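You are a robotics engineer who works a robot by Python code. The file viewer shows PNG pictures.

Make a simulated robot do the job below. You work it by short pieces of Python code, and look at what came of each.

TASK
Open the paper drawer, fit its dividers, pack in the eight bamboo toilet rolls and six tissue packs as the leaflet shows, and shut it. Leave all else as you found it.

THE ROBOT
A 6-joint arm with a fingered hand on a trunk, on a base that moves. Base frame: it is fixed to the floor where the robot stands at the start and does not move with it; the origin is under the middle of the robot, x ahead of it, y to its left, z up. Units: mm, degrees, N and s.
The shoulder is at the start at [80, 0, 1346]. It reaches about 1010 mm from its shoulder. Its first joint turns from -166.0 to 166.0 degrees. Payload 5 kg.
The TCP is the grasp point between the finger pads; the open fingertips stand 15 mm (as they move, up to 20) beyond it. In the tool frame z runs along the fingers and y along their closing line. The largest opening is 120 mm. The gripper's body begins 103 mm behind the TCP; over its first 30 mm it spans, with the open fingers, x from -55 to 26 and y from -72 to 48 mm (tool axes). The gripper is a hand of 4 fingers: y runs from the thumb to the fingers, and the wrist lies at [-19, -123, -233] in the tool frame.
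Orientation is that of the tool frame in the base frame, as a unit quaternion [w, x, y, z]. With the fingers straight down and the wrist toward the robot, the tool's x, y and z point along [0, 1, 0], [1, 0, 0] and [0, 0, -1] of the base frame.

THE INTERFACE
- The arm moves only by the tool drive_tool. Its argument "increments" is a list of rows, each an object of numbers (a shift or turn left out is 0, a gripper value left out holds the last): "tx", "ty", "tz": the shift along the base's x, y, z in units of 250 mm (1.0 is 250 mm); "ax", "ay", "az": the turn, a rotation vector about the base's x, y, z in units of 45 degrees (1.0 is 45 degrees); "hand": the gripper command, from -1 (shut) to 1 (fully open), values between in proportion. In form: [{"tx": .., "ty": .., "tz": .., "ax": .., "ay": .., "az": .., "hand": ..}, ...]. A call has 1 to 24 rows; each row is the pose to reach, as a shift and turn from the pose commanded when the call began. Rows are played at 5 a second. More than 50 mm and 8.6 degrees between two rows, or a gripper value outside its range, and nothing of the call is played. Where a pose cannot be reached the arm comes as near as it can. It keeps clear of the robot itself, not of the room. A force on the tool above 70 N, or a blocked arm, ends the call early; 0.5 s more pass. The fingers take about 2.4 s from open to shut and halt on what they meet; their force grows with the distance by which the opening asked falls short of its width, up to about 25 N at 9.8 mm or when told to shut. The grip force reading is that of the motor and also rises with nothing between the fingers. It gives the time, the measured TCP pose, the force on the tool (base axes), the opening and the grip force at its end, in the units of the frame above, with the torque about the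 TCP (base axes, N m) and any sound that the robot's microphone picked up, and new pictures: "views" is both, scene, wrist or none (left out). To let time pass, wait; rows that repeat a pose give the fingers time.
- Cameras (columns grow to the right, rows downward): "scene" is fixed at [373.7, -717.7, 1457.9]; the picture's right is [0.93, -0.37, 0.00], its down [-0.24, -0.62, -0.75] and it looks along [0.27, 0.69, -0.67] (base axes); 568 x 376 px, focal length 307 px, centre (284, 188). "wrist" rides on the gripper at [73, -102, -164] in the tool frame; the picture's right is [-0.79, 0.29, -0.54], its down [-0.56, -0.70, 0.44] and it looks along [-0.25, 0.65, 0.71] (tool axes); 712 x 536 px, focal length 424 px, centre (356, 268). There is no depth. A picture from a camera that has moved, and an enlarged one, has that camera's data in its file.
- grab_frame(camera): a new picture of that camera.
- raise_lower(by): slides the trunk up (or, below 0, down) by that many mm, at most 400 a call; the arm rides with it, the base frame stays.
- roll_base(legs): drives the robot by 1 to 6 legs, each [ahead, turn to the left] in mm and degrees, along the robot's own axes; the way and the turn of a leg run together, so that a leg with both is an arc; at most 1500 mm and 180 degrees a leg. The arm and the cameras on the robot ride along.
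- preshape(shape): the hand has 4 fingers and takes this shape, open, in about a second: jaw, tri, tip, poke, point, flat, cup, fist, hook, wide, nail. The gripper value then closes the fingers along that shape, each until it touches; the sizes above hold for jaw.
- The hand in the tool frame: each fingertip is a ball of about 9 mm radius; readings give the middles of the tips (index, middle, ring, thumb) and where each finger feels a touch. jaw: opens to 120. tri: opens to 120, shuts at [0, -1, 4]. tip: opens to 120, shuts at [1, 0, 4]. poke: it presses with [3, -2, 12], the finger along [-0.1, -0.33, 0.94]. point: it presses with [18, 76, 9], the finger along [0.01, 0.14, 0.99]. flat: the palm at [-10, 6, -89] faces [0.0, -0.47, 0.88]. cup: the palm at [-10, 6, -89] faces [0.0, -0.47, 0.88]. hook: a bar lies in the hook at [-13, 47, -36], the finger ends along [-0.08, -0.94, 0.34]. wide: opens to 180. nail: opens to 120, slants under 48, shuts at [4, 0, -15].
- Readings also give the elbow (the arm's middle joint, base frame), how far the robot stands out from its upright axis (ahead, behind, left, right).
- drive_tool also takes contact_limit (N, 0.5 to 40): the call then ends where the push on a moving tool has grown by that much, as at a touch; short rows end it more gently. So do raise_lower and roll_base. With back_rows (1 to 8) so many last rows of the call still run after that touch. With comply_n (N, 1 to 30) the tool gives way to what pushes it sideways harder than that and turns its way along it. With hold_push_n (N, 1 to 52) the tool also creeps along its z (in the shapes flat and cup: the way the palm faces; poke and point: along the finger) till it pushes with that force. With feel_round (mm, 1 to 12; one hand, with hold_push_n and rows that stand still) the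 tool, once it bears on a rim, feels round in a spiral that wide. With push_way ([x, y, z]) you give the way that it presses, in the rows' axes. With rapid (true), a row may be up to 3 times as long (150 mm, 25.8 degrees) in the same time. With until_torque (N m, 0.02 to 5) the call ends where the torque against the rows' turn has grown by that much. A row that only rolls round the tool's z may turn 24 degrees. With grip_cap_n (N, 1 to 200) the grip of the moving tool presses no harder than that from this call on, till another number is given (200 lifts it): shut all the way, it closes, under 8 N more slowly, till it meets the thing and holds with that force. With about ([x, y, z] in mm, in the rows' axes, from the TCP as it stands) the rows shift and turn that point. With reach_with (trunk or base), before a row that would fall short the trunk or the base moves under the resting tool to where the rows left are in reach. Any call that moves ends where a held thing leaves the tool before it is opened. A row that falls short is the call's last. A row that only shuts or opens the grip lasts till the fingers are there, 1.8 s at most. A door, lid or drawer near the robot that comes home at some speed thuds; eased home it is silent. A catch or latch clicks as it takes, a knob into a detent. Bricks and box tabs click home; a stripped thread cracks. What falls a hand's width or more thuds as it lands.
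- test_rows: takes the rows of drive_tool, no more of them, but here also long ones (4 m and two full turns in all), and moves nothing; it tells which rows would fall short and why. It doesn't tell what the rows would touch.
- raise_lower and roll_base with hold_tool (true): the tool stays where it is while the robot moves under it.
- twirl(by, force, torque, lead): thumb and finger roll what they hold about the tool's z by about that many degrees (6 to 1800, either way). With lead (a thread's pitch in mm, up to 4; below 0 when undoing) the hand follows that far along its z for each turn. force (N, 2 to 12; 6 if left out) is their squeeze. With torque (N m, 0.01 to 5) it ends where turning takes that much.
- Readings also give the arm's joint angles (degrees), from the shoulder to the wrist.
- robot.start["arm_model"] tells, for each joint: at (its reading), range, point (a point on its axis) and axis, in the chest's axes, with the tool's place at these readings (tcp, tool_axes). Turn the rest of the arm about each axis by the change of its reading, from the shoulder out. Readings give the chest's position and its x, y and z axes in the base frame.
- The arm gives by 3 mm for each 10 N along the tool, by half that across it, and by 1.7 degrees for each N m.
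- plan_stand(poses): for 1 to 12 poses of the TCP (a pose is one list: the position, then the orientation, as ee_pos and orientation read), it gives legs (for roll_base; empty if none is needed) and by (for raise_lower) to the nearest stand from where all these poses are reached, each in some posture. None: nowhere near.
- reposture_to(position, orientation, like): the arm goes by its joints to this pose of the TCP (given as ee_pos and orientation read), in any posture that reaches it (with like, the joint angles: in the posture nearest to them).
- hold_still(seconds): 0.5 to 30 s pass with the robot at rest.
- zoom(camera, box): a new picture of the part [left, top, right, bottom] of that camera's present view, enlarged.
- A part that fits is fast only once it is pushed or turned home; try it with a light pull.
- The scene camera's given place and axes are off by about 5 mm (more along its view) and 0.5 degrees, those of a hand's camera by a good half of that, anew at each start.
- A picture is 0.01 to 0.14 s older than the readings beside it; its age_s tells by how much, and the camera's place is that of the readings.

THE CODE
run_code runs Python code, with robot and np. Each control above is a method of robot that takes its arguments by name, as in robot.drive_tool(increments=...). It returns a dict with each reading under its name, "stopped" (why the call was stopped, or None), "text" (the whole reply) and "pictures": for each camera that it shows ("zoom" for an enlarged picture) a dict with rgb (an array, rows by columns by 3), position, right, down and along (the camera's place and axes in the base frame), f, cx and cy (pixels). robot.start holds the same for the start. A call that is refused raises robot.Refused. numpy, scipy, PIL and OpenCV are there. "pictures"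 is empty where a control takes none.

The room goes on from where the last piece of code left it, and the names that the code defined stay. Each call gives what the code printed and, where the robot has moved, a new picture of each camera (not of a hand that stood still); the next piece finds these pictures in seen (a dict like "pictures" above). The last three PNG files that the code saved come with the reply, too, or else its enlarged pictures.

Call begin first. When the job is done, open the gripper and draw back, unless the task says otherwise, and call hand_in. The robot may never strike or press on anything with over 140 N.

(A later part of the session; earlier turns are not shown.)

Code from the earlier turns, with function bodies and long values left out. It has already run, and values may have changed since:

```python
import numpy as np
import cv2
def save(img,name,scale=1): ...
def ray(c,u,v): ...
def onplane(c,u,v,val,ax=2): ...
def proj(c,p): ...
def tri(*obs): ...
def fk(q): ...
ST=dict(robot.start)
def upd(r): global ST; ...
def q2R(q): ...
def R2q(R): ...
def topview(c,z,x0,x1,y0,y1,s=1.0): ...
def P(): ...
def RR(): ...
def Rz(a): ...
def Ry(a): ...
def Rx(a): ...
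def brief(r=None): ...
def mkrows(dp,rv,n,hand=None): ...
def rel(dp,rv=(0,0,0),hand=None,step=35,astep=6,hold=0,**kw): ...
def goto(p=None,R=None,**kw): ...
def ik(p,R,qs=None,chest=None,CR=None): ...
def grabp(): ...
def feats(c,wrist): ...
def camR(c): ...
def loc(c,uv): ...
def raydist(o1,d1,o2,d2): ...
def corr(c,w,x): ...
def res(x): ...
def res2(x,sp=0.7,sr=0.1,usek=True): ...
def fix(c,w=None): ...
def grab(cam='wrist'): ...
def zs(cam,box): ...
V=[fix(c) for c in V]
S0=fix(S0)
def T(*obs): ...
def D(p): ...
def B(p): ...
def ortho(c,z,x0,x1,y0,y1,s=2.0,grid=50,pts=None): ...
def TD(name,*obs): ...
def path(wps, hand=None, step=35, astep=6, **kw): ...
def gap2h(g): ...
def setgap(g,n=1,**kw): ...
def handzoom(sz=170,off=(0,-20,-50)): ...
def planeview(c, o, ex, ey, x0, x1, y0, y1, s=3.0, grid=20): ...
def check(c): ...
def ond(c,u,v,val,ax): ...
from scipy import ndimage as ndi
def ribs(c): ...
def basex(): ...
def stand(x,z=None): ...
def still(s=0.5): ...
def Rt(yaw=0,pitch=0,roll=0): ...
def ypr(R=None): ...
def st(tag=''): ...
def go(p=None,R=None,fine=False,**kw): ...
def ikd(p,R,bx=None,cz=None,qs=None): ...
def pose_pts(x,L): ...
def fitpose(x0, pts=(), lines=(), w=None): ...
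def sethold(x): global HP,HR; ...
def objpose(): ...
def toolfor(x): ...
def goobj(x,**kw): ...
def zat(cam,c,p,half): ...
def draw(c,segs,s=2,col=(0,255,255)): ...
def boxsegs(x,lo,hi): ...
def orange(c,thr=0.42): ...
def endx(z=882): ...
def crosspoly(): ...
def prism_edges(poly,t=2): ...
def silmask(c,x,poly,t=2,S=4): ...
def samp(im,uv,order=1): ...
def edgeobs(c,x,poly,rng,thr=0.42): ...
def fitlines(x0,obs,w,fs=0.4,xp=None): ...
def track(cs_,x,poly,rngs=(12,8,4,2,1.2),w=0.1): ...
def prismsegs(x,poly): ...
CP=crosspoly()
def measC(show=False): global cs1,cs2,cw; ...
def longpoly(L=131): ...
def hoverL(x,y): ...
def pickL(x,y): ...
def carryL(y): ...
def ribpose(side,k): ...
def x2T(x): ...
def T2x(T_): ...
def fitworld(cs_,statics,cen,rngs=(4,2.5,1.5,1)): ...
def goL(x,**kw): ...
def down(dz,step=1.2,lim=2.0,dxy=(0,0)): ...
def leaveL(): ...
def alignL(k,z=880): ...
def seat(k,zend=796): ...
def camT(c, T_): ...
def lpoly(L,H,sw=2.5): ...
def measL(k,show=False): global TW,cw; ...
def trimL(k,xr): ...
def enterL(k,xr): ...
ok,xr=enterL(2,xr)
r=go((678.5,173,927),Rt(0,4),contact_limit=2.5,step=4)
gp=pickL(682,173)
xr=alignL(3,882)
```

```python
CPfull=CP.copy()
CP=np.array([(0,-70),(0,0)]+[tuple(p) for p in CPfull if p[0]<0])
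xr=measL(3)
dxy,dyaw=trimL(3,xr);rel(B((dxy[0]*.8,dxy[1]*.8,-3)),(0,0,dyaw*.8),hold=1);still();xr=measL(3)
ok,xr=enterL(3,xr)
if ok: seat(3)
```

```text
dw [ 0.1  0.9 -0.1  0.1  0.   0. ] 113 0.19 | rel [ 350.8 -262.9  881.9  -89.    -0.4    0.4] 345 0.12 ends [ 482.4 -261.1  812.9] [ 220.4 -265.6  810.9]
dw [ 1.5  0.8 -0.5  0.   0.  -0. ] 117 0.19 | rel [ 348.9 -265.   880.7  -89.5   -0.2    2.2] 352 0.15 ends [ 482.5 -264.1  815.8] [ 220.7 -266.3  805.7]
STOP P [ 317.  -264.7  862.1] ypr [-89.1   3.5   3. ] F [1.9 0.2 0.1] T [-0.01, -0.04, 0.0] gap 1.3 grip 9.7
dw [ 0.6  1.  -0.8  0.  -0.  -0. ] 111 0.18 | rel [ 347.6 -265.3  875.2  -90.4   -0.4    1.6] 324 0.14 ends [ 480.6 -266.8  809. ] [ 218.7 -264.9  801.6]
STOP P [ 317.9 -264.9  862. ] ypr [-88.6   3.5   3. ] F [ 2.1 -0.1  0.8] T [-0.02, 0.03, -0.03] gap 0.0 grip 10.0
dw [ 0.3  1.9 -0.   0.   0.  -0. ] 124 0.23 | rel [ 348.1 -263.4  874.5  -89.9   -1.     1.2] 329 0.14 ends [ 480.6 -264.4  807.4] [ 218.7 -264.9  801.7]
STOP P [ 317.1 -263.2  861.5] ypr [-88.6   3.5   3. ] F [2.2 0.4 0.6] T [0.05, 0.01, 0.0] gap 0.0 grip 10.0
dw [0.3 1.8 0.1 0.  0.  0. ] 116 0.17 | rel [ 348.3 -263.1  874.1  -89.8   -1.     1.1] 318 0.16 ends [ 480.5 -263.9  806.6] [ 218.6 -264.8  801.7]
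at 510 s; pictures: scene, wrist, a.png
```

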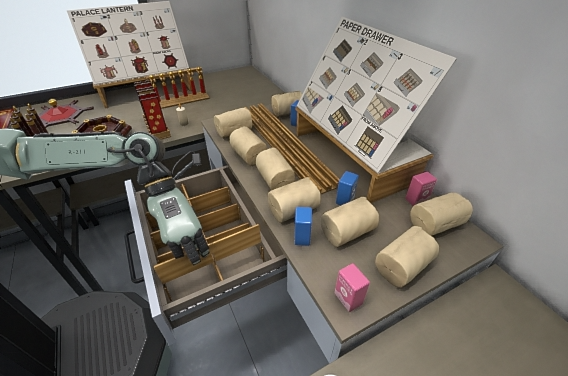

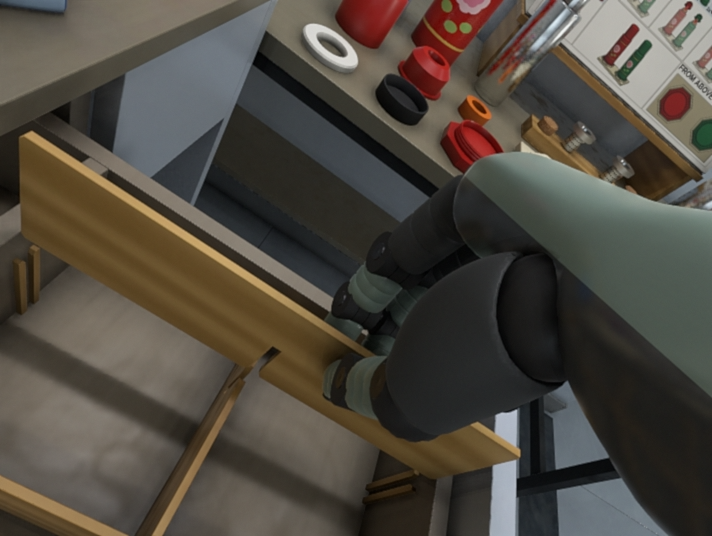

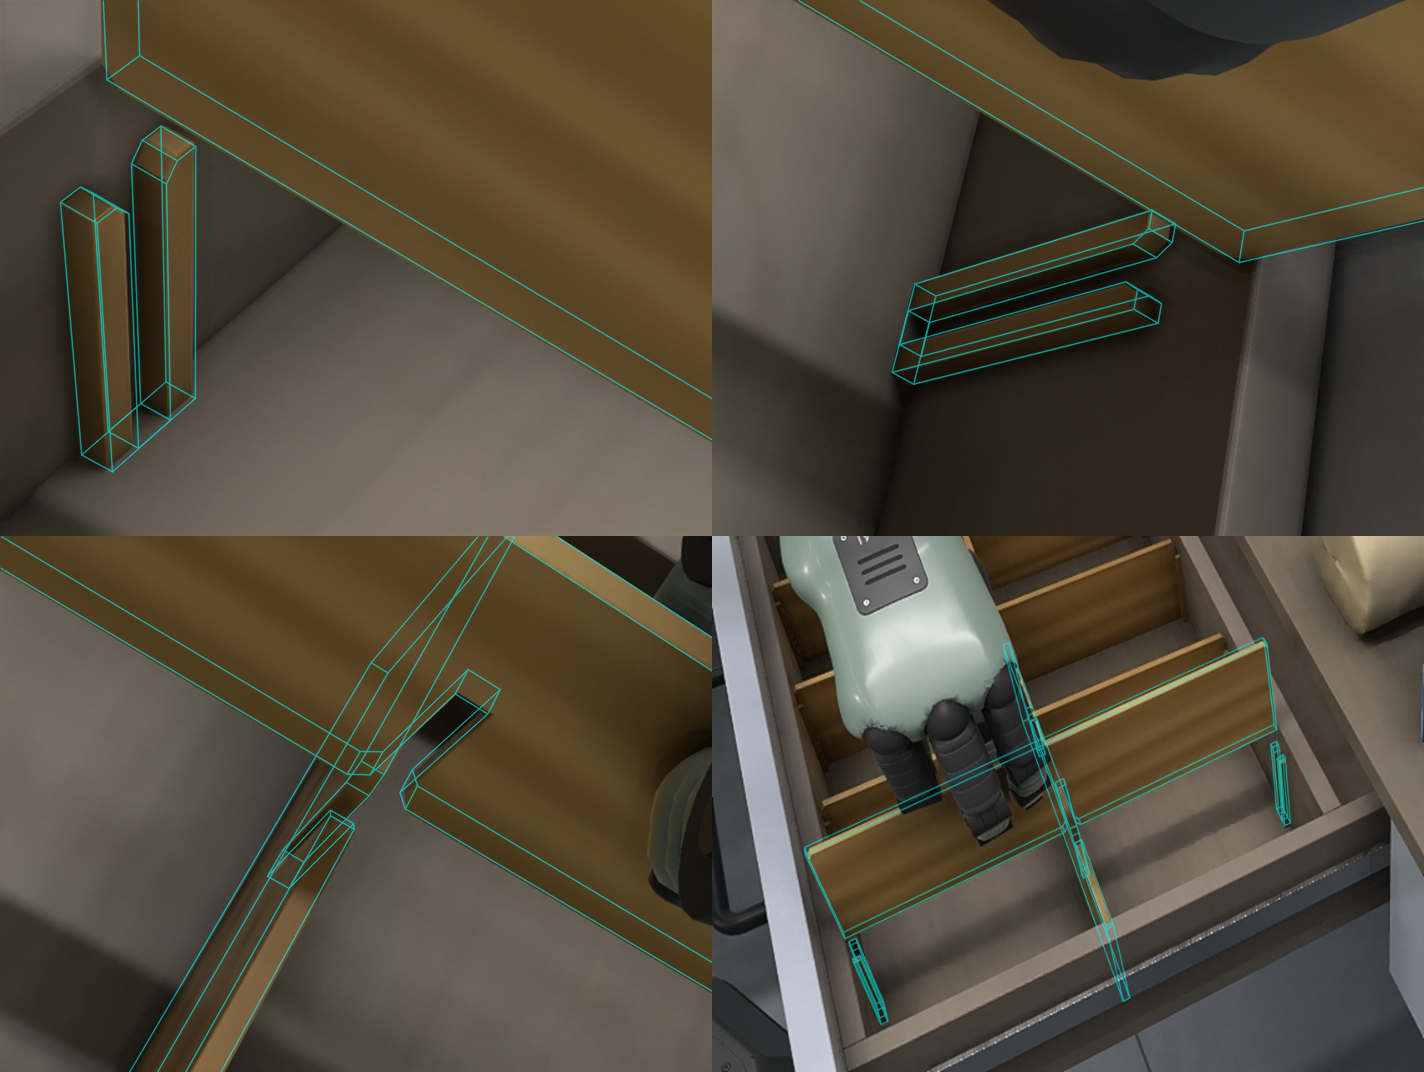

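```python
rel(B((1.8,-0.3,0.5)),step=0.6,hold=1);still();st();xr=measL(3)
s_=down(6);xr=measL(3,True)
if not s_:
    ok,xr=enterL(3,xr)
    if ok: seat(3)
```

```text
P [ 317.9 -263.4  862.9] ypr [-88.6   3.5   3. ] F [-0.2 -0.1 -0.5] T [-0.01, 0.02, 0.0] gap 0.0 grip 10.1
dw [ 1.5  0.8 -1.4  0.  -0.   0. ] 115 0.19 | rel [ 349.7 -262.1  874.   -89.8   -2.     0.6] 320 0.14 ends [ 481.4 -264.1  805.4] [ 219.4 -264.9  802.7]
ok P [ 318.7 -263.   856. ] ypr [-88.6   3.5   3. ] F [-0.2 -0.2 -0.5] T [-0.02, -0.01, -0.02] gap 0.0 grip 9.4
dw [ 0.1  1.5 -1.  -0.  -0.   0. ] 105 0.18 | rel [ 349.2 -263.8  868.4  -89.8   -0.7    0.6] 329 0.15 ends [ 480.9 -264.3  799.7] [ 218.9 -265.1  797.1]
ok P [ 320.4 -264.3  846.3] ypr [-88.6   3.5   3. ] F [ 0.1  0.1 -0.5] T [-0.02, -0.01, 0.03] gap 0.0 grip 10.2
dw [ 0.1  0.8 -0.1 -0.  -0.1  0. ] 84 0.15 | rel [ 349.9 -262.9  857.9  -90.7   -1.6    0.1] 323 0.16 ends [ 480.9 -266.4  788.1] [ 218.9 -263.4  787.7]
STOP P [ 319.7 -264.   835.1] ypr [-88.    3.5   3.1] F [ 0.8 -0.2 -0.4] T [0.0, -0.05, -0.04] gap 0.3 grip 9.8
dw [ 0.9  1.3  0.4 -0.1 -0.1  0. ] 70 0.17 | rel [ 349.5 -263.8  847.3  -90.1   -0.4    0.1] 309 0.17 ends [ 480.6 -264.4  777.6] [ 218.6 -264.   777. ]
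ok P [ 319.2 -263.1  813.9] ypr [-88.    3.5   3.1] F [ 1.  -0.6  0.5] T [0.0, 0.01, -0.03] gap 0.8 grip 9.5
   top z about 826.5
ok P [ 319.9 -263.1  792.5] ypr [-88.    3.5   3.1] F [-0.   0.2 -0.6] T [0.0, 0.0, 0.03] gap 0.8 grip 10.2
   top z about 805.1
STOP P [ 319.9 -264.3  782.6] ypr [-88.    3.5   3.1] F [0.6 0.2 1.3] T [-0.03, -0.03, -0.01] gap 0.8 grip 9.8
   top z about 795.2
at 532 s; pictures: scene, wrist, a.png, b.png
```

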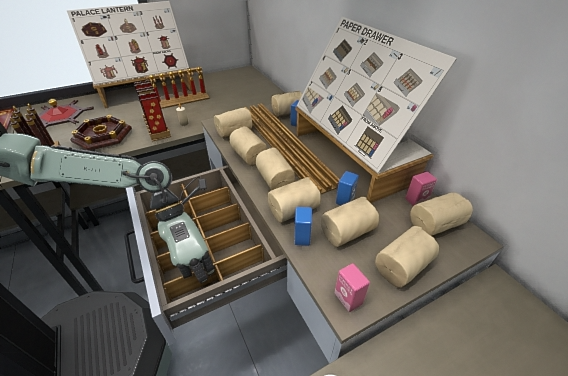

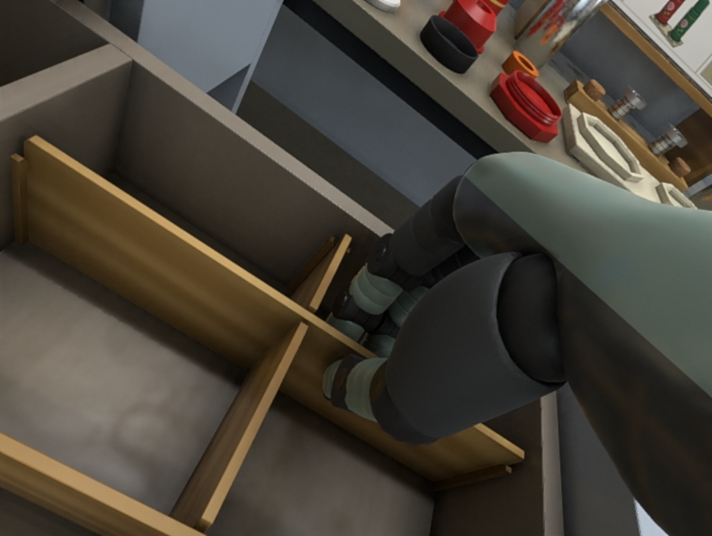

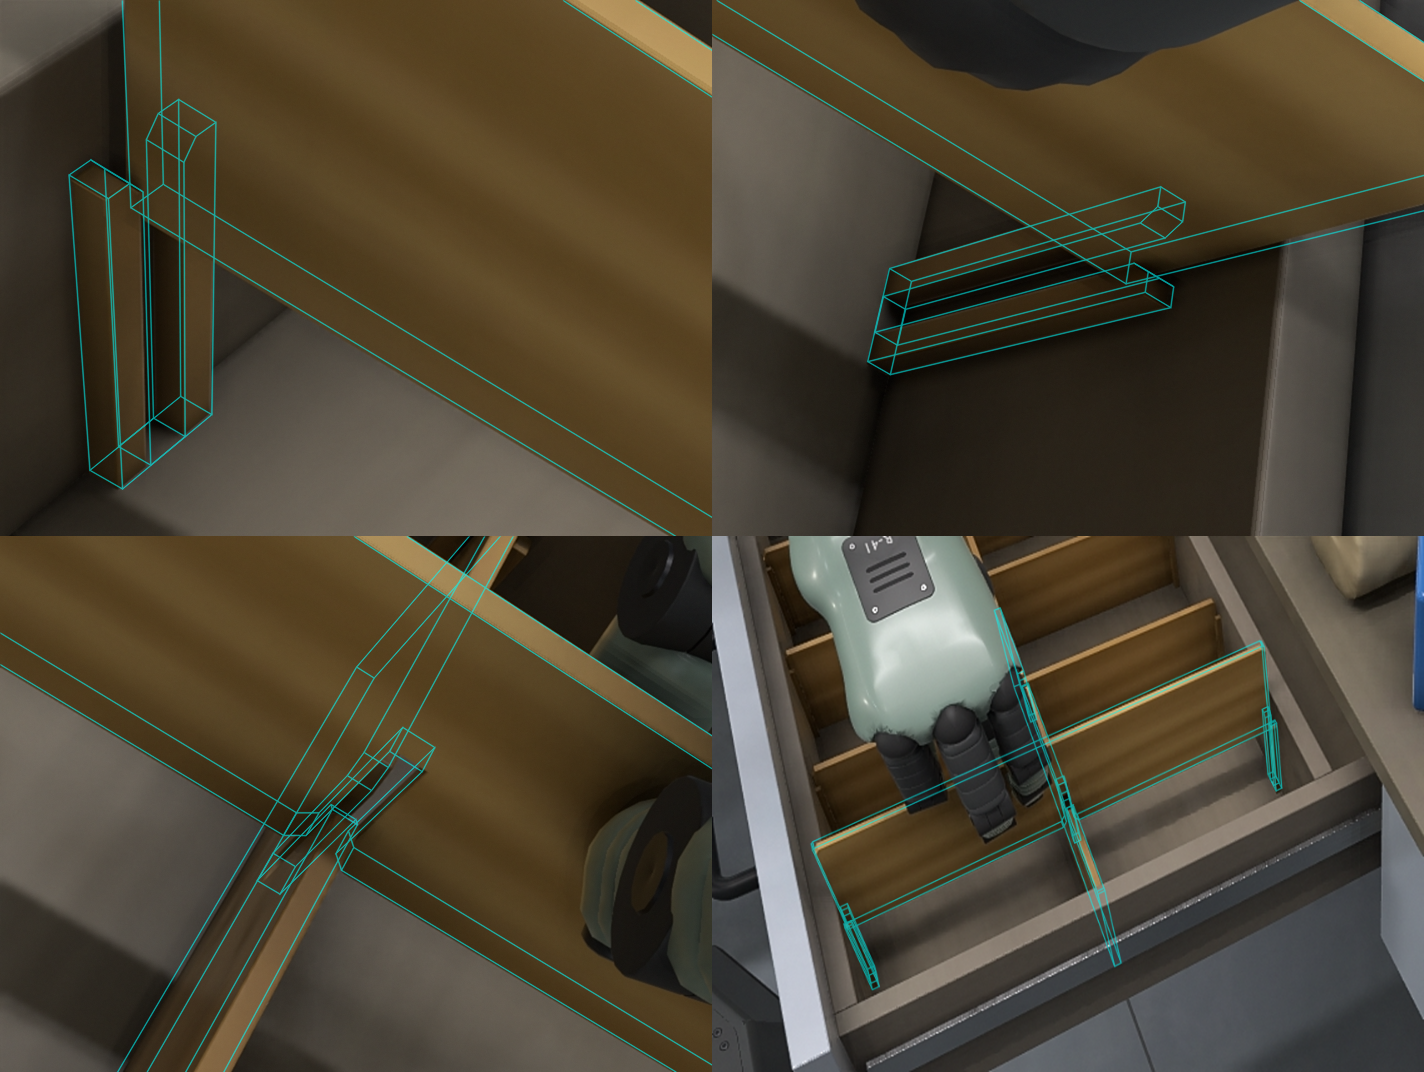

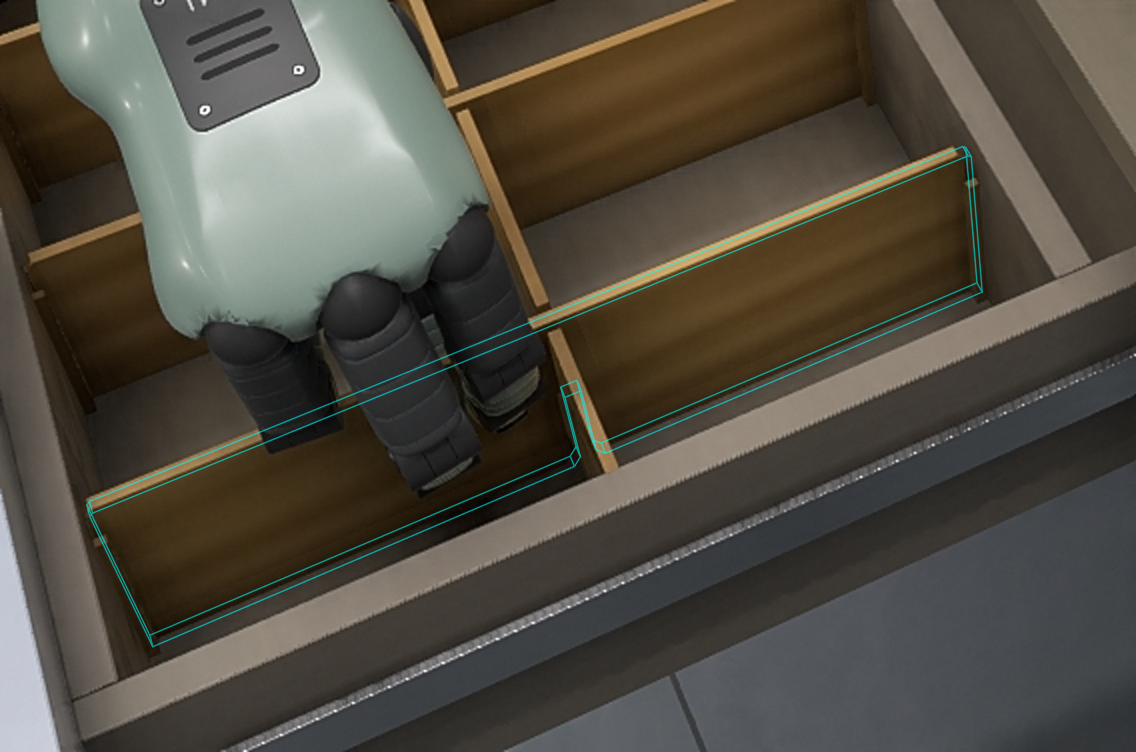

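```python
CP=CPfull
leaveL()
upd(robot.preshape(shape='flat'))
go((350,-200,1030),Rt(-10,-25),hand=1);still();G1=grab()
save(ortho(G1,796,190,510,-350,120,2.8,0),'a.png')
go((450,-100,1100),Rt(0,-10),hand=1)
stand(-30)
OV=[]
for p in [(680,130,1130),(660,-120,1130),(700,-400,1130)]:
    print(ikd(p,Rt(0,-15)))
    go(p,Rt(0,-15),hand=1);still();OV.append(grab())
save(ortho(OV[0],897,500,960,-100,350,2.6,20),'b.png');save(ortho(OV[2],897,500,1000,-600,-150,2.6,20),'c.png')
```

```text
P [ 319.9 -264.4  782.3] ypr [-88.    3.5   3.1] F [0.2 0.  0.4] T [0.04, 0.02, -0.01] gap 16.3 grip 0.0
 P [ 319.  -263.5  822.9] ypr [-88.    3.5   3.1] F [ 1.   0.5 -0.1] T [-0.04, 0.0, 0.0] gap 16.3 grip 0.0
(array([ -10.2,   36.8,    0. ,   84.7,   -4.1, -100. ,    9.3]), 0.0, array([ 317.4,   52.6, 1241.3]), array([ 271.1,   51.5, -302. ]))
(array([  14.9,   34.7,    0. ,   88.9,    5.5, -102.2,  -12.2]), 0.0, array([ 306.6,  -63.9, 1230.9]), array([ 255.3,  -65.4, -312.8]))
(array([ 36. ,  64.6,   0. ,  29. ,  13. , -75.7, -36.7]), 0.0, array([ 363.2, -221.4, 1404.1]), array([ 313.3, -222.9, -139.4]))
at 554 s; pictures: scene, wrist, a.png, b.png, c.png
```

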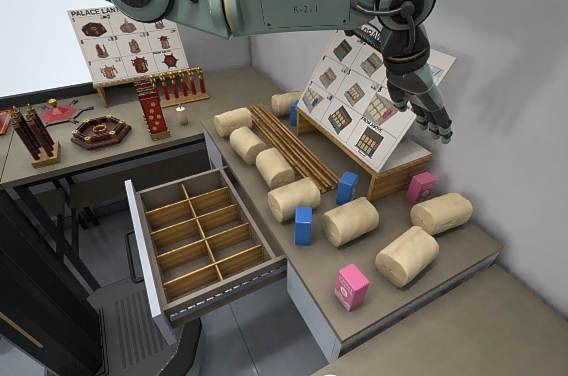

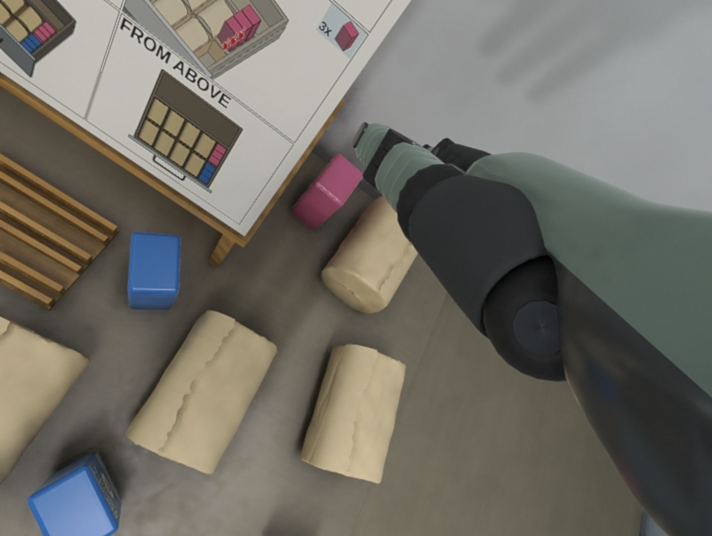

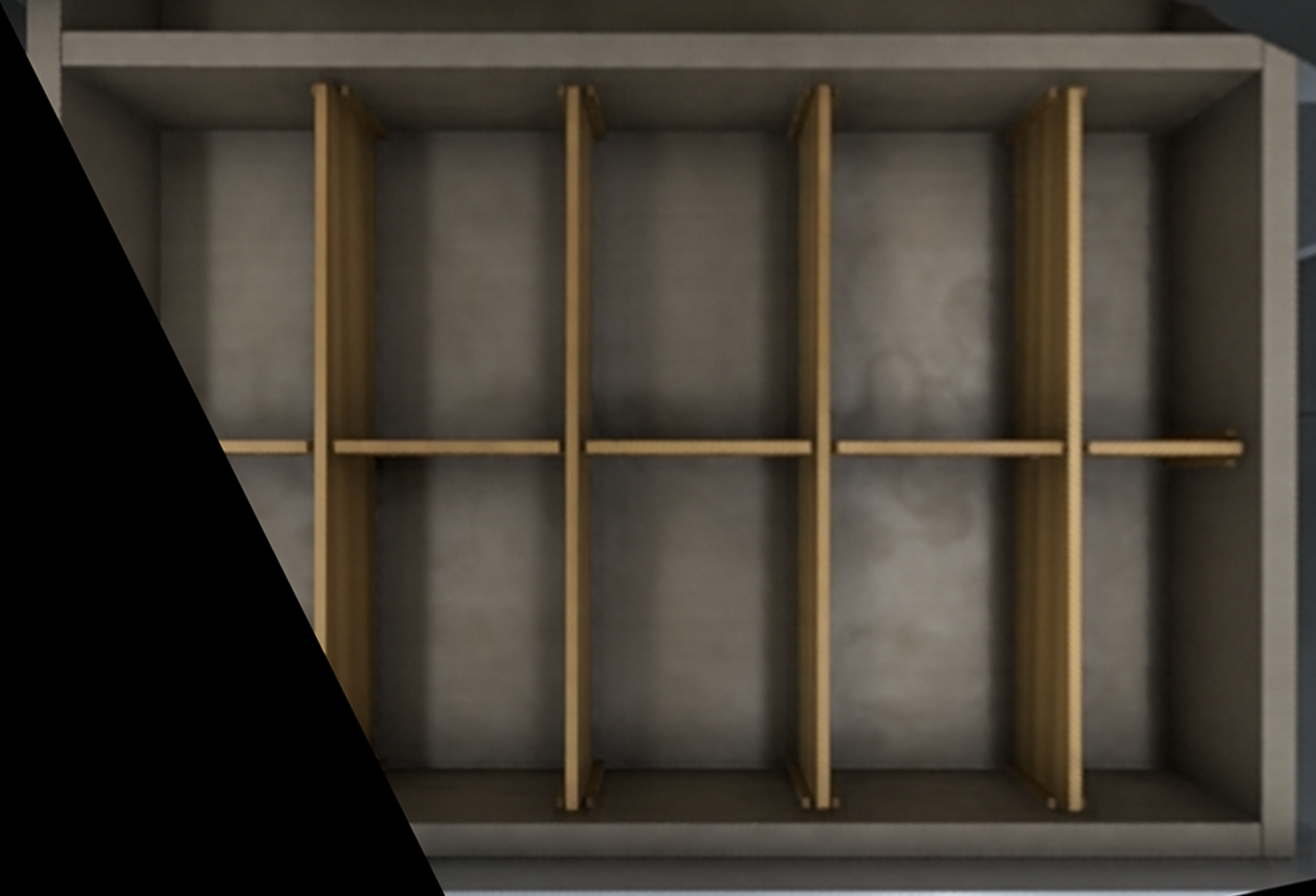

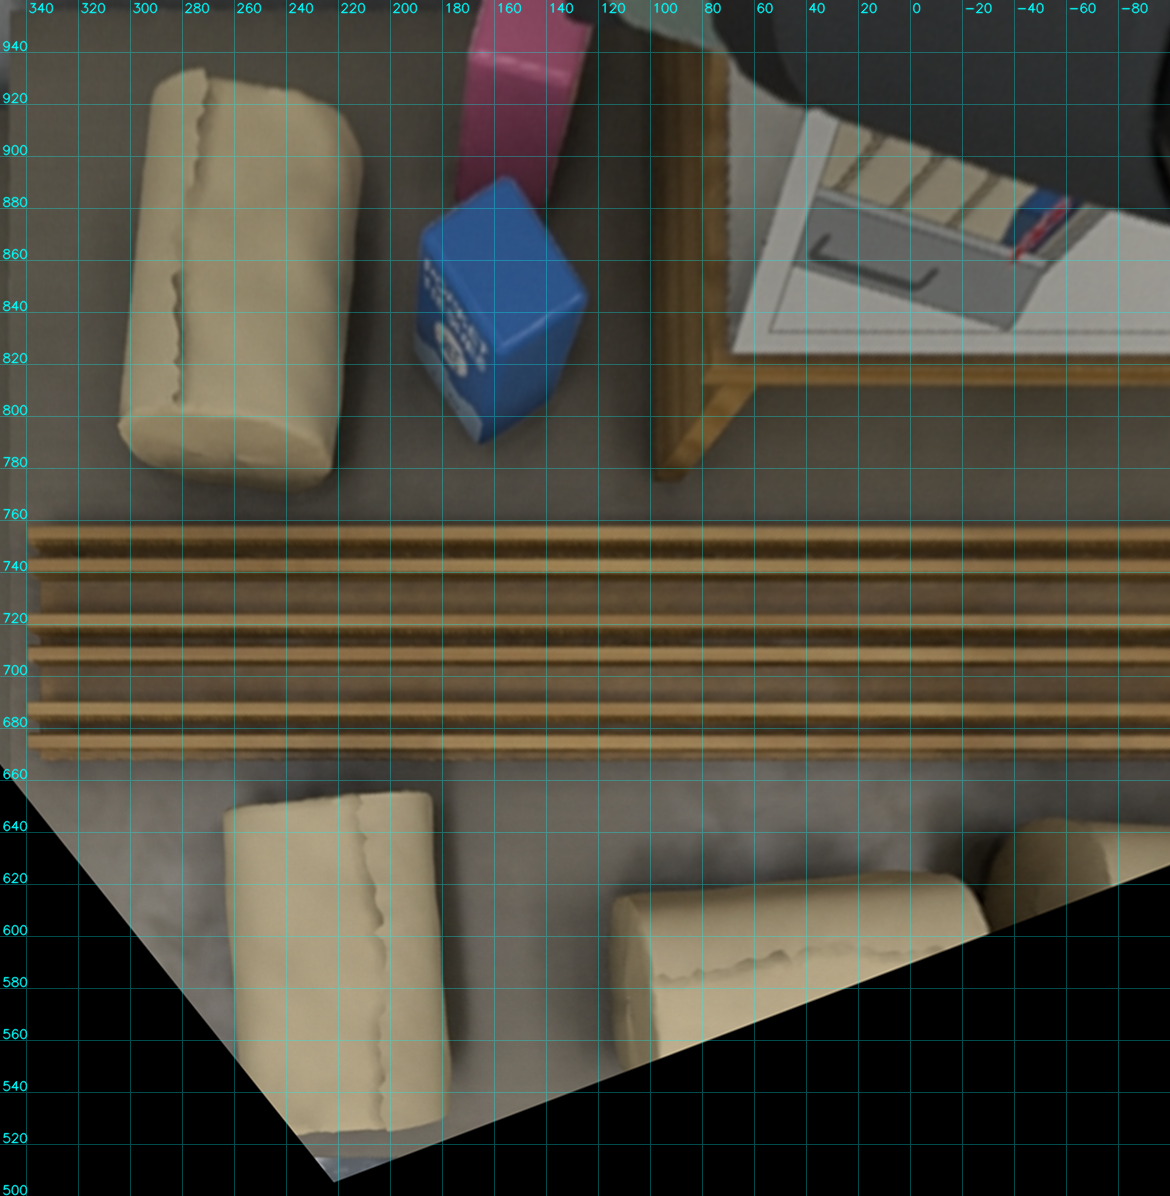

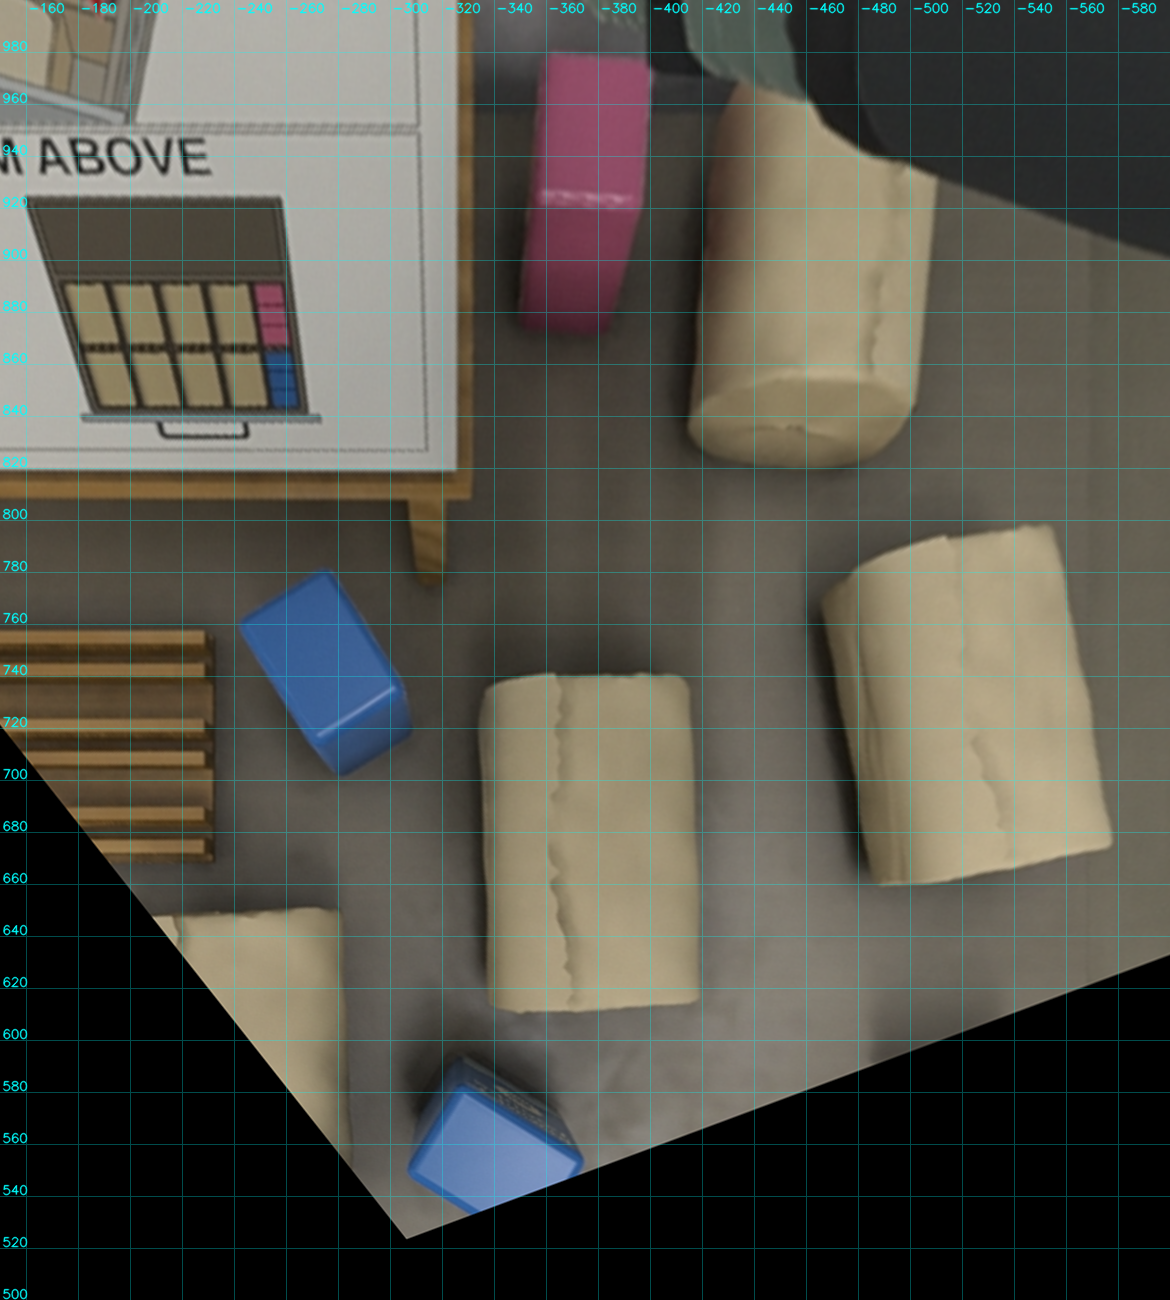

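```python
from scipy.spatial import ConvexHull
ang=np.linspace(0,2*np.pi,40,endpoint=False)
def cylpts(r=40,L=119): return np.array([(s*L/2,r*np.cos(a),r*np.sin(a)) for s in(-1,1) for a in ang])
def boxpts(a=36,b=48,h=84): return np.array([(i*a/2,j*b/2,k*h/2) for i in(-1,1) for j in(-1,1) for k in(-1,1)])
HANDFLAT=np.array([[345,115],[400,115],[530,140],[712,200],[712,536],[640,536],[550,390],[480,370],[390,240],[345,170]])
HANDJAW=np.array([[470,145],[540,145],[712,200],[712,536],[640,536],[565,400],[450,490],[350,536],[260,536],[290,450],[320,380],[320,310],[350,240]])
def chan(c,kind):
    if kind not in c:
        im=c['rgb'].astype(float)
        f={'roll':im[...,0]-im[...,2],'blue':im[...,2]-im[...,0],'pink':im[...,0]-im[...,1]}[kind]
        c[kind]=ndi.gaussian_filter(f,0.8)
    return c[kind]
def hullobs(c,x,pts,kind,rng,mask=None,gmin=1.5):
    pw=pose_pts(x,pts)
    if ((pw-c['position'])@c['along']).min()<20: return []
    uv=proj(c,pw);h=ConvexHull(uv).vertices;im=chan(c,kind);H,W=im.shape;out=[]
    sc=c['f']/np.linalg.norm(pw.mean(0)-c['position'])
    for i,j in zip(h,np.roll(h,-1)):
        d=uv[j]-uv[i];Ln=np.linalg.norm(d)
        if Ln<1: continue
        o=np.array([d[1],-d[0]])/Ln;n=max(1,int(Ln/sc/5))
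        for t in (np.arange(n)+.5)/n:
            p=uv[i]+t*d;R=rng*sc+2
            if not(R<p[0]<W-R and R<p[1]<H-R): continue
            if mask is not None and cv2.pointPolygonTest(mask.astype(np.float32),(float(p[0]),float(p[1])),True)>-3: continue
            s=np.arange(-R,R,0.5);v=samp(im,p+s[:,None]*o);g=-np.gradient(v,0.5);k=int(np.argmax(g))
            if g[k]<gmin or k<1 or k>len(s)-2: continue
            out.append((c,*(p+s[k]*o),pts[i],pts[j]))
    return out
def fithull(cams_,x,pts,kind,w=(.05,.05,.05,.1,.1,.1),rngs=(10,7,4,2.5)):
    x=np.array(x,float);xp=x.copy()
    for rg in rngs:
        obs=sum([hullobs(c,x,pts,kind,rg,m) for c,m in cams_],[])
        x,e=fitlines(x,obs,np.array(w),max(0.8,rg/3),xp)
    return x,len(obs),round(float(np.median(abs(e))),2)
def hullsegs(c,x,pts):
    pw=pose_pts(x,pts);h=ConvexHull(proj(c,pw)).vertices;return [(pw[i],pw[j]) for i,j in zip(h,np.roll(h,-1))]
ROLL={1:(589,220,3),2:(582,50,95),3:(603,-103,88),4:(590,-243,2),5:(677,-377,1.5),6:(722,-515,10),7:(893,-456,-5),8:(848,258,-6)}
allv=[(c,HANDFLAT) for c in OV+V[1:]]
for k,(x_,y_,a) in ROLL.items():
    x,n,e=fithull(allv,[x_,y_,898,a,0,0],cylpts(),'roll',w=(.05,.05,.05,.1,50,50));ROLL[k]=x;print(k,x,n,e)
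ims=[draw(c,sum([hullsegs(c,x,cylpts()) for x in ROLL.values()],[]),1) for c in (OV[0],OV[1],OV[2],V[6])]
save(np.vstack([np.hstack(ims[:2]),np.hstack(ims[2:])]),'a.png')
for r_,L in [(38,119),(39,119),(40,119),(41,119),(39.5,116),(39.5,118),(39.5,120),(39.5,122)]:
    print(r_,L,[fithull(allv,ROLL[k],cylpts(r_,L),'roll',w=(.05,.05,.05,.1,50,50),rngs=(4,3))[2] for k in (1,3,5,6)])
```

```text
1 [591.4 220.4 898.7   4.2  -0.    0. ] 157 0.55
2 [580.1  51.7 902.   95.3  -0.    0. ] 286 0.71
3 [ 601.3 -104.6  904.6   86.9    0.    -0. ] 528 0.88
4 [ 589.  -244.2  900.6    2.1   -0.    -0. ] 544 0.97
5 [ 674.2 -376.   896.4    1.7   -0.     0. ] 706 1.08
6 [ 724.6 -517.8  900.4   10.8   -0.     0. ] 607 1.21
7 [ 893.2 -460.3  902.    -5.5   -0.    -0. ] 356 0.96
8 [845.3 256.9 895.2  -5.5  -0.   -0. ] 215 0.83
38 119 [0.88, 0.98, 1.03, 1.27]
39 119 [0.64, 1.21, 1.02, 1.24]
40 119 [0.63, 0.88, 1.11, 1.26]
41 119 [0.57, 0.87, 1.09, 1.0]
39.5 116 [0.5, 1.06, 1.11, 1.13]
39.5 118 [0.44, 0.95, 1.17, 1.18]
39.5 120 [0.47, 1.0, 1.2, 1.39]
39.5 122 [0.51, 1.02, 1.35, 1.46]
at 554 s; pictures: a.png
```

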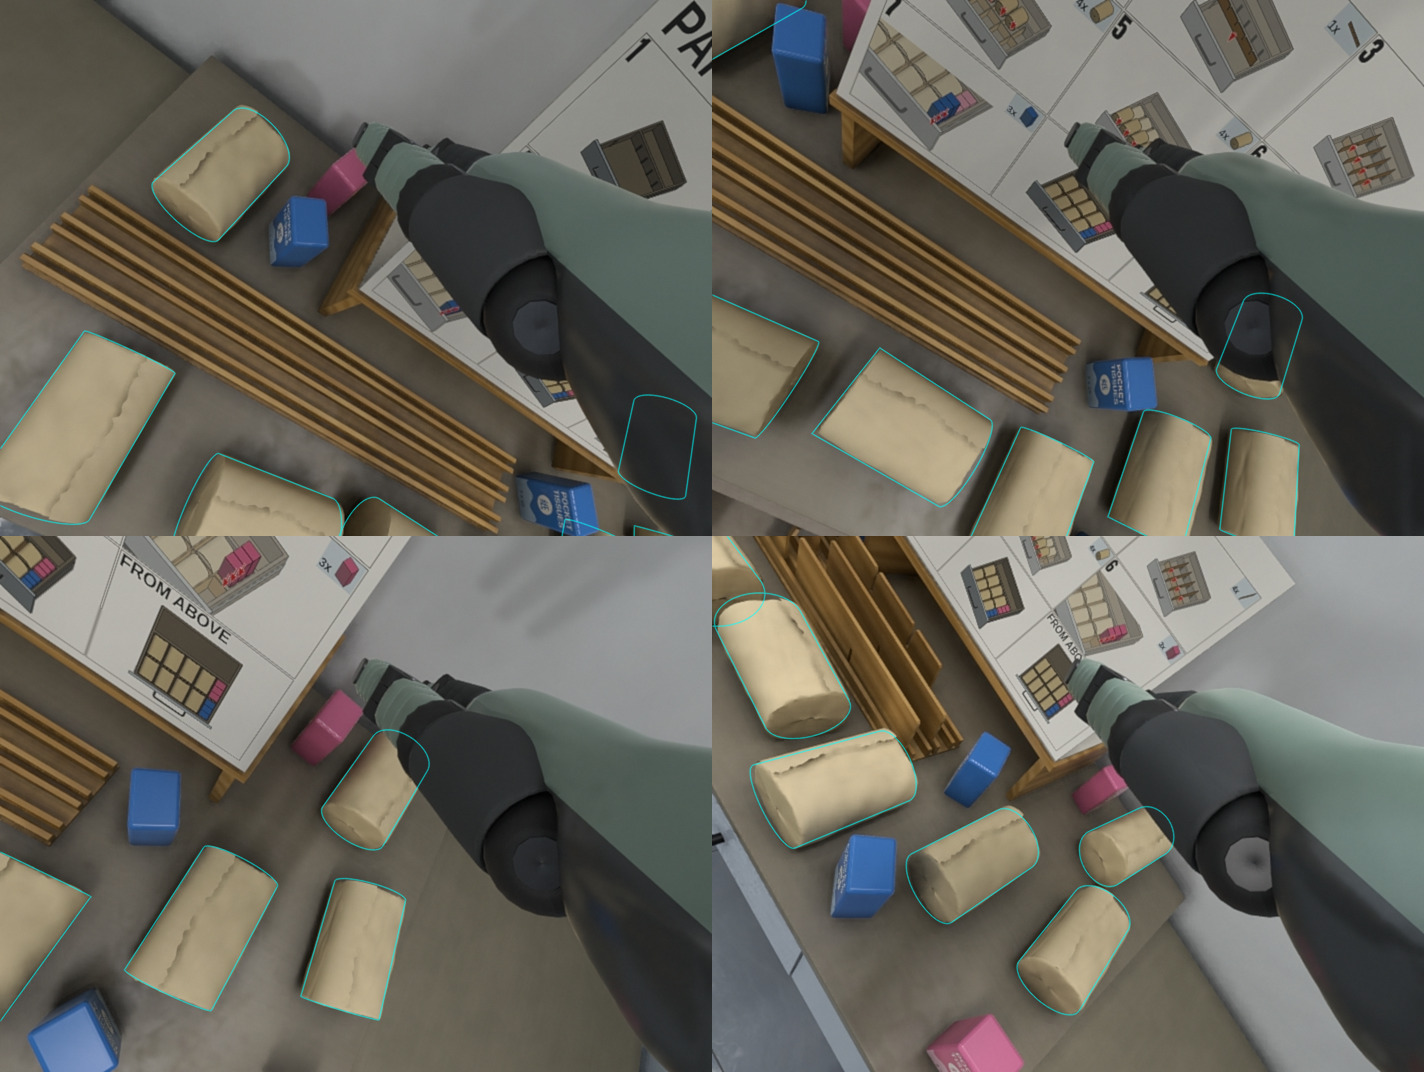

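```python
CYL=cylpts(39.5,118)
go((560,-150,1100),Rt(0,0),hand=1)
upd(robot.preshape(shape='tri'))
stand(-160,1545)
def pickR(x,yaw,up=12,gap=100,cap=12,pitch=1,roll=0,zh=990):
    R=Rt(yaw,pitch,roll);p=np.array([x[0],x[1],898+up+4.])
    go((p[0],p[1],zh),R,hand=gap2h(gap))
    go(p+[0,0,40],R,step=15,fine=True)
    r=go(p,R,step=5,contact_limit=3);st();assert not r['stopped']
    setgap(0,3,grip_cap_n=cap);still();st();print(ST['fingertips'])
    ax=x[3]
    while ax-(yaw+90)>90: ax-=180
    while ax-(yaw+90)<-90: ax+=180
    sethold(np.array([x[0],x[1],898,ax,0,0.]))
    rel((0,0,25),step=5);still();st()
pickR(ROLL[2],5.3)
save(handzoom(110,(0,0,0))['rgb'],'b.png',1.5)
```

```text
P [580.8  50.2 915.2] ypr [ 5.3  1.2 -0. ] F [ 0.5  0.3 -0.6] T [-0.01, -0.02, 0.02] gap 101.7 grip 0.0
 P [580.8  50.1 915.3] ypr [ 5.3  1.2 -0. ] F [0.4 0.1 0.3] T [0.0, -0.05, 0.04] gap 53.1 grip 0.0
[[12.4, 26.3, 4.8], [-10.2, 24.5, 6.0], [-32.8, -7.2, -66.5], [-0.6, -49.6, 3.2]]
 P [579.3  51.5 939.4] ypr [ 5.   1.  -0.2] F [-0.1  0.  -1.4] T [0.01, -0.01, -0.01] gap 19.6 grip 11.8
at 573 s; pictures: scene, wrist, b.png
```

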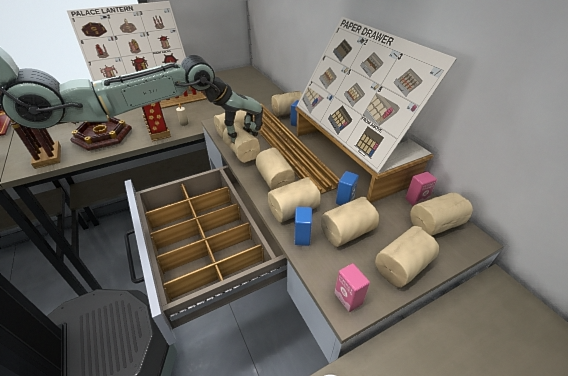

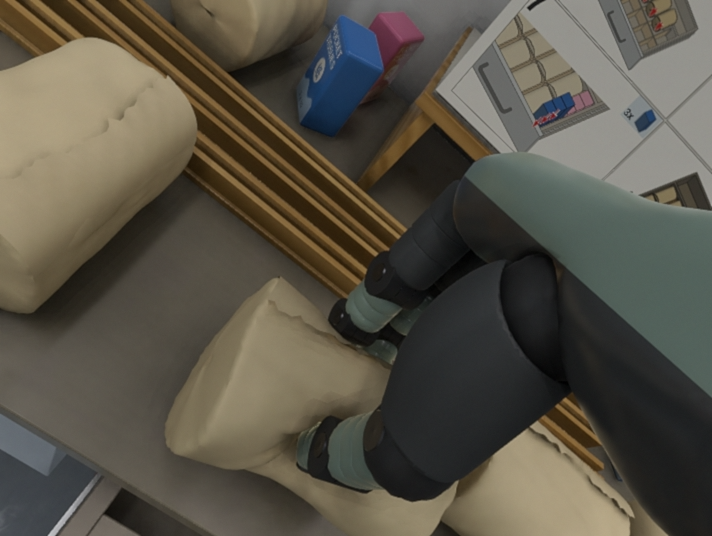

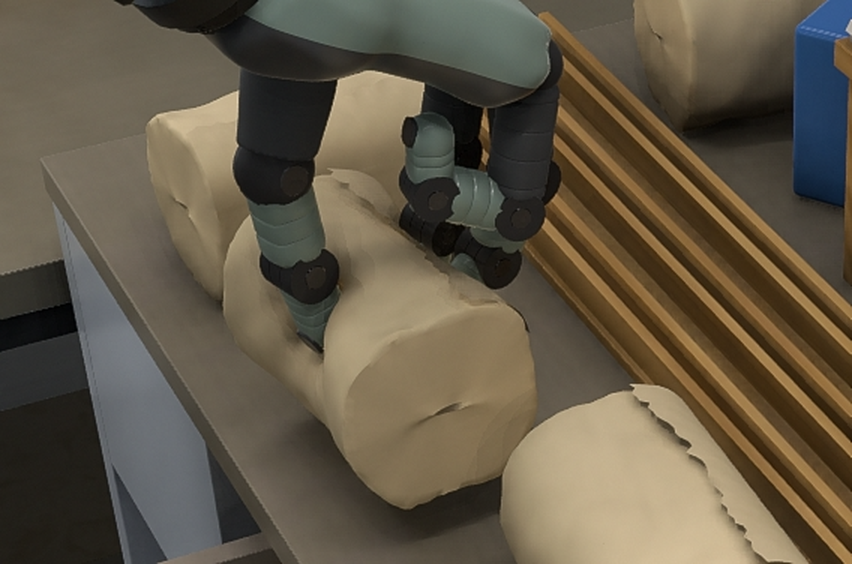

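```python
rel((0,0,-15),step=4);still();st()
for g in (32,42,50):
    setgap(g,2);still();st(g);print(ST['fingertips'])
rel((0,0,20),step=4);still(1.5);st()
save(handzoom(110,(0,0,0))['rgb'],'b.png',1.5)
```

```text
P [579.9  53.3 925.8] ypr [ 5.   1.  -0.2] F [-0.   0.1 -1.1] T [-0.01, -0.01, 0.01] gap 9.8 grip 11.9
32 P [579.9  53.3 925.9] ypr [ 5.   0.9 -0.2] F [-0.2  0.2  0.1] T [0.01, -0.0, -0.01] gap 30.6 grip 1.6
[[11.4, 28.6, 4.0], [-11.1, 29.4, 4.9], [-33.8, -6.6, -75.5], [0.2, -22.4, 3.5]]
42 P [580.   52.6 925.6] ypr [ 5.   0.9 -0.2] F [ 0.5  0.1 -0.1] T [-0.01, 0.0, -0.02] gap 40.9 grip 0.0
[[11.3, 30.1, 4.9], [-10.9, 30.3, 3.9], [-32.6, -7.4, -66.2], [-0.1, -31.9, 3.8]]
50 P [580.   52.6 925.6] ypr [ 5.   0.9 -0.2] F [ 0.1 -0.1  0. ] T [-0.01, 0.03, -0.02] gap 48.0 grip 0.0
[[10.2, 34.2, 4.8], [-11.1, 34.5, 5.2], [-32.6, -7.4, -66.2], [-1.5, -35.0, 4.2]]
 P [579.6  51.3 946.4] ypr [ 5.   0.9 -0.2] F [-0.2  0.1 -0.2] T [-0.01, -0.01, 0.02] gap 48.0 grip 0.2
at 584 s; pictures: scene, wrist, b.png
```

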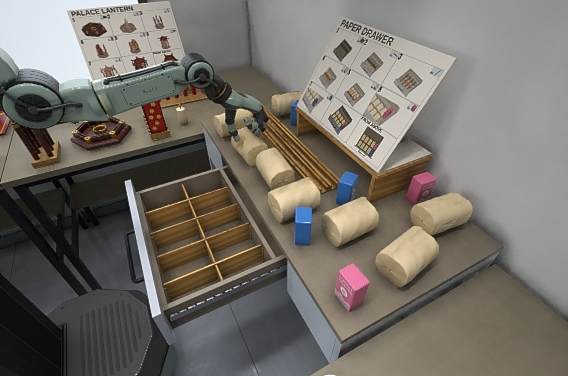

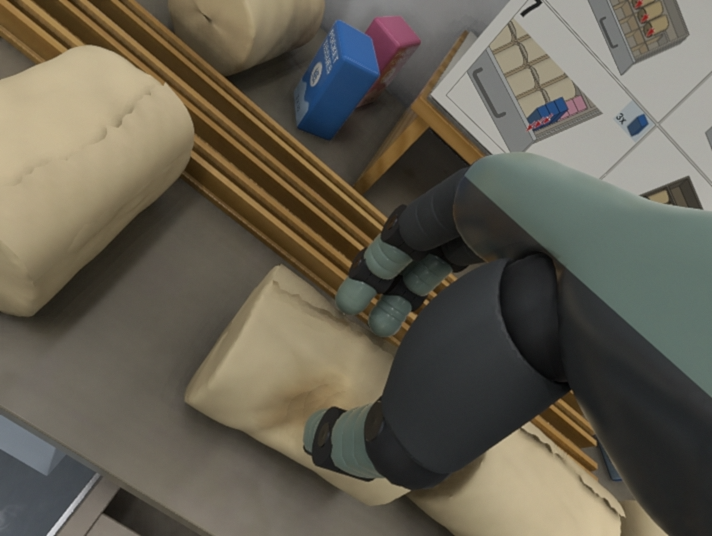

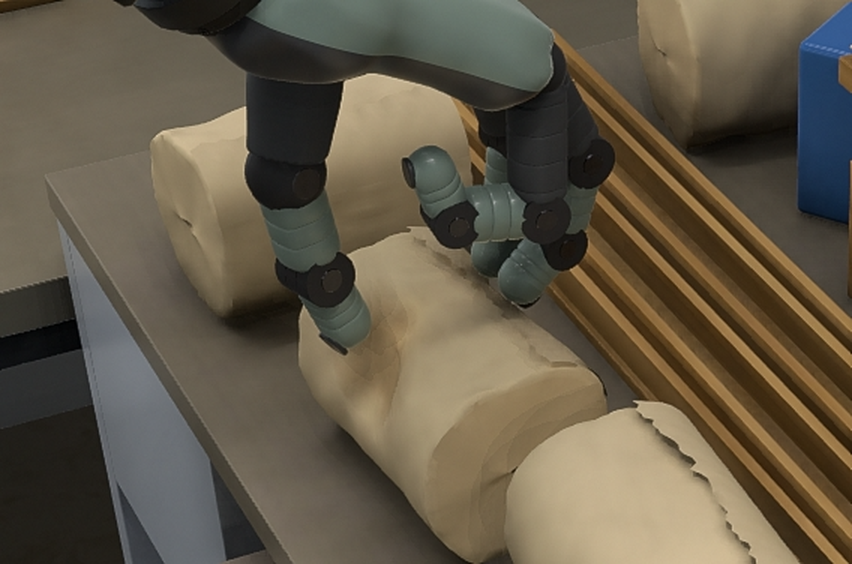

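```python
rel((0,0,50),hand=gap2h(100))
go((560,-10,1020),None)
ims=[]
for t in (0.5,5,10,20):
    still(t);ims.append(zat('wrist',grab(),(585,50,900),110)['rgb'])
save(np.vstack([np.hstack(ims[:2]),np.hstack(ims[2:])]),'a.png')
save(zat('scene',S0,(585,50,900),28)['rgb'],'b.png',1.5)
```

```text
at 622 s; pictures: scene, wrist, a.png, b.png
```

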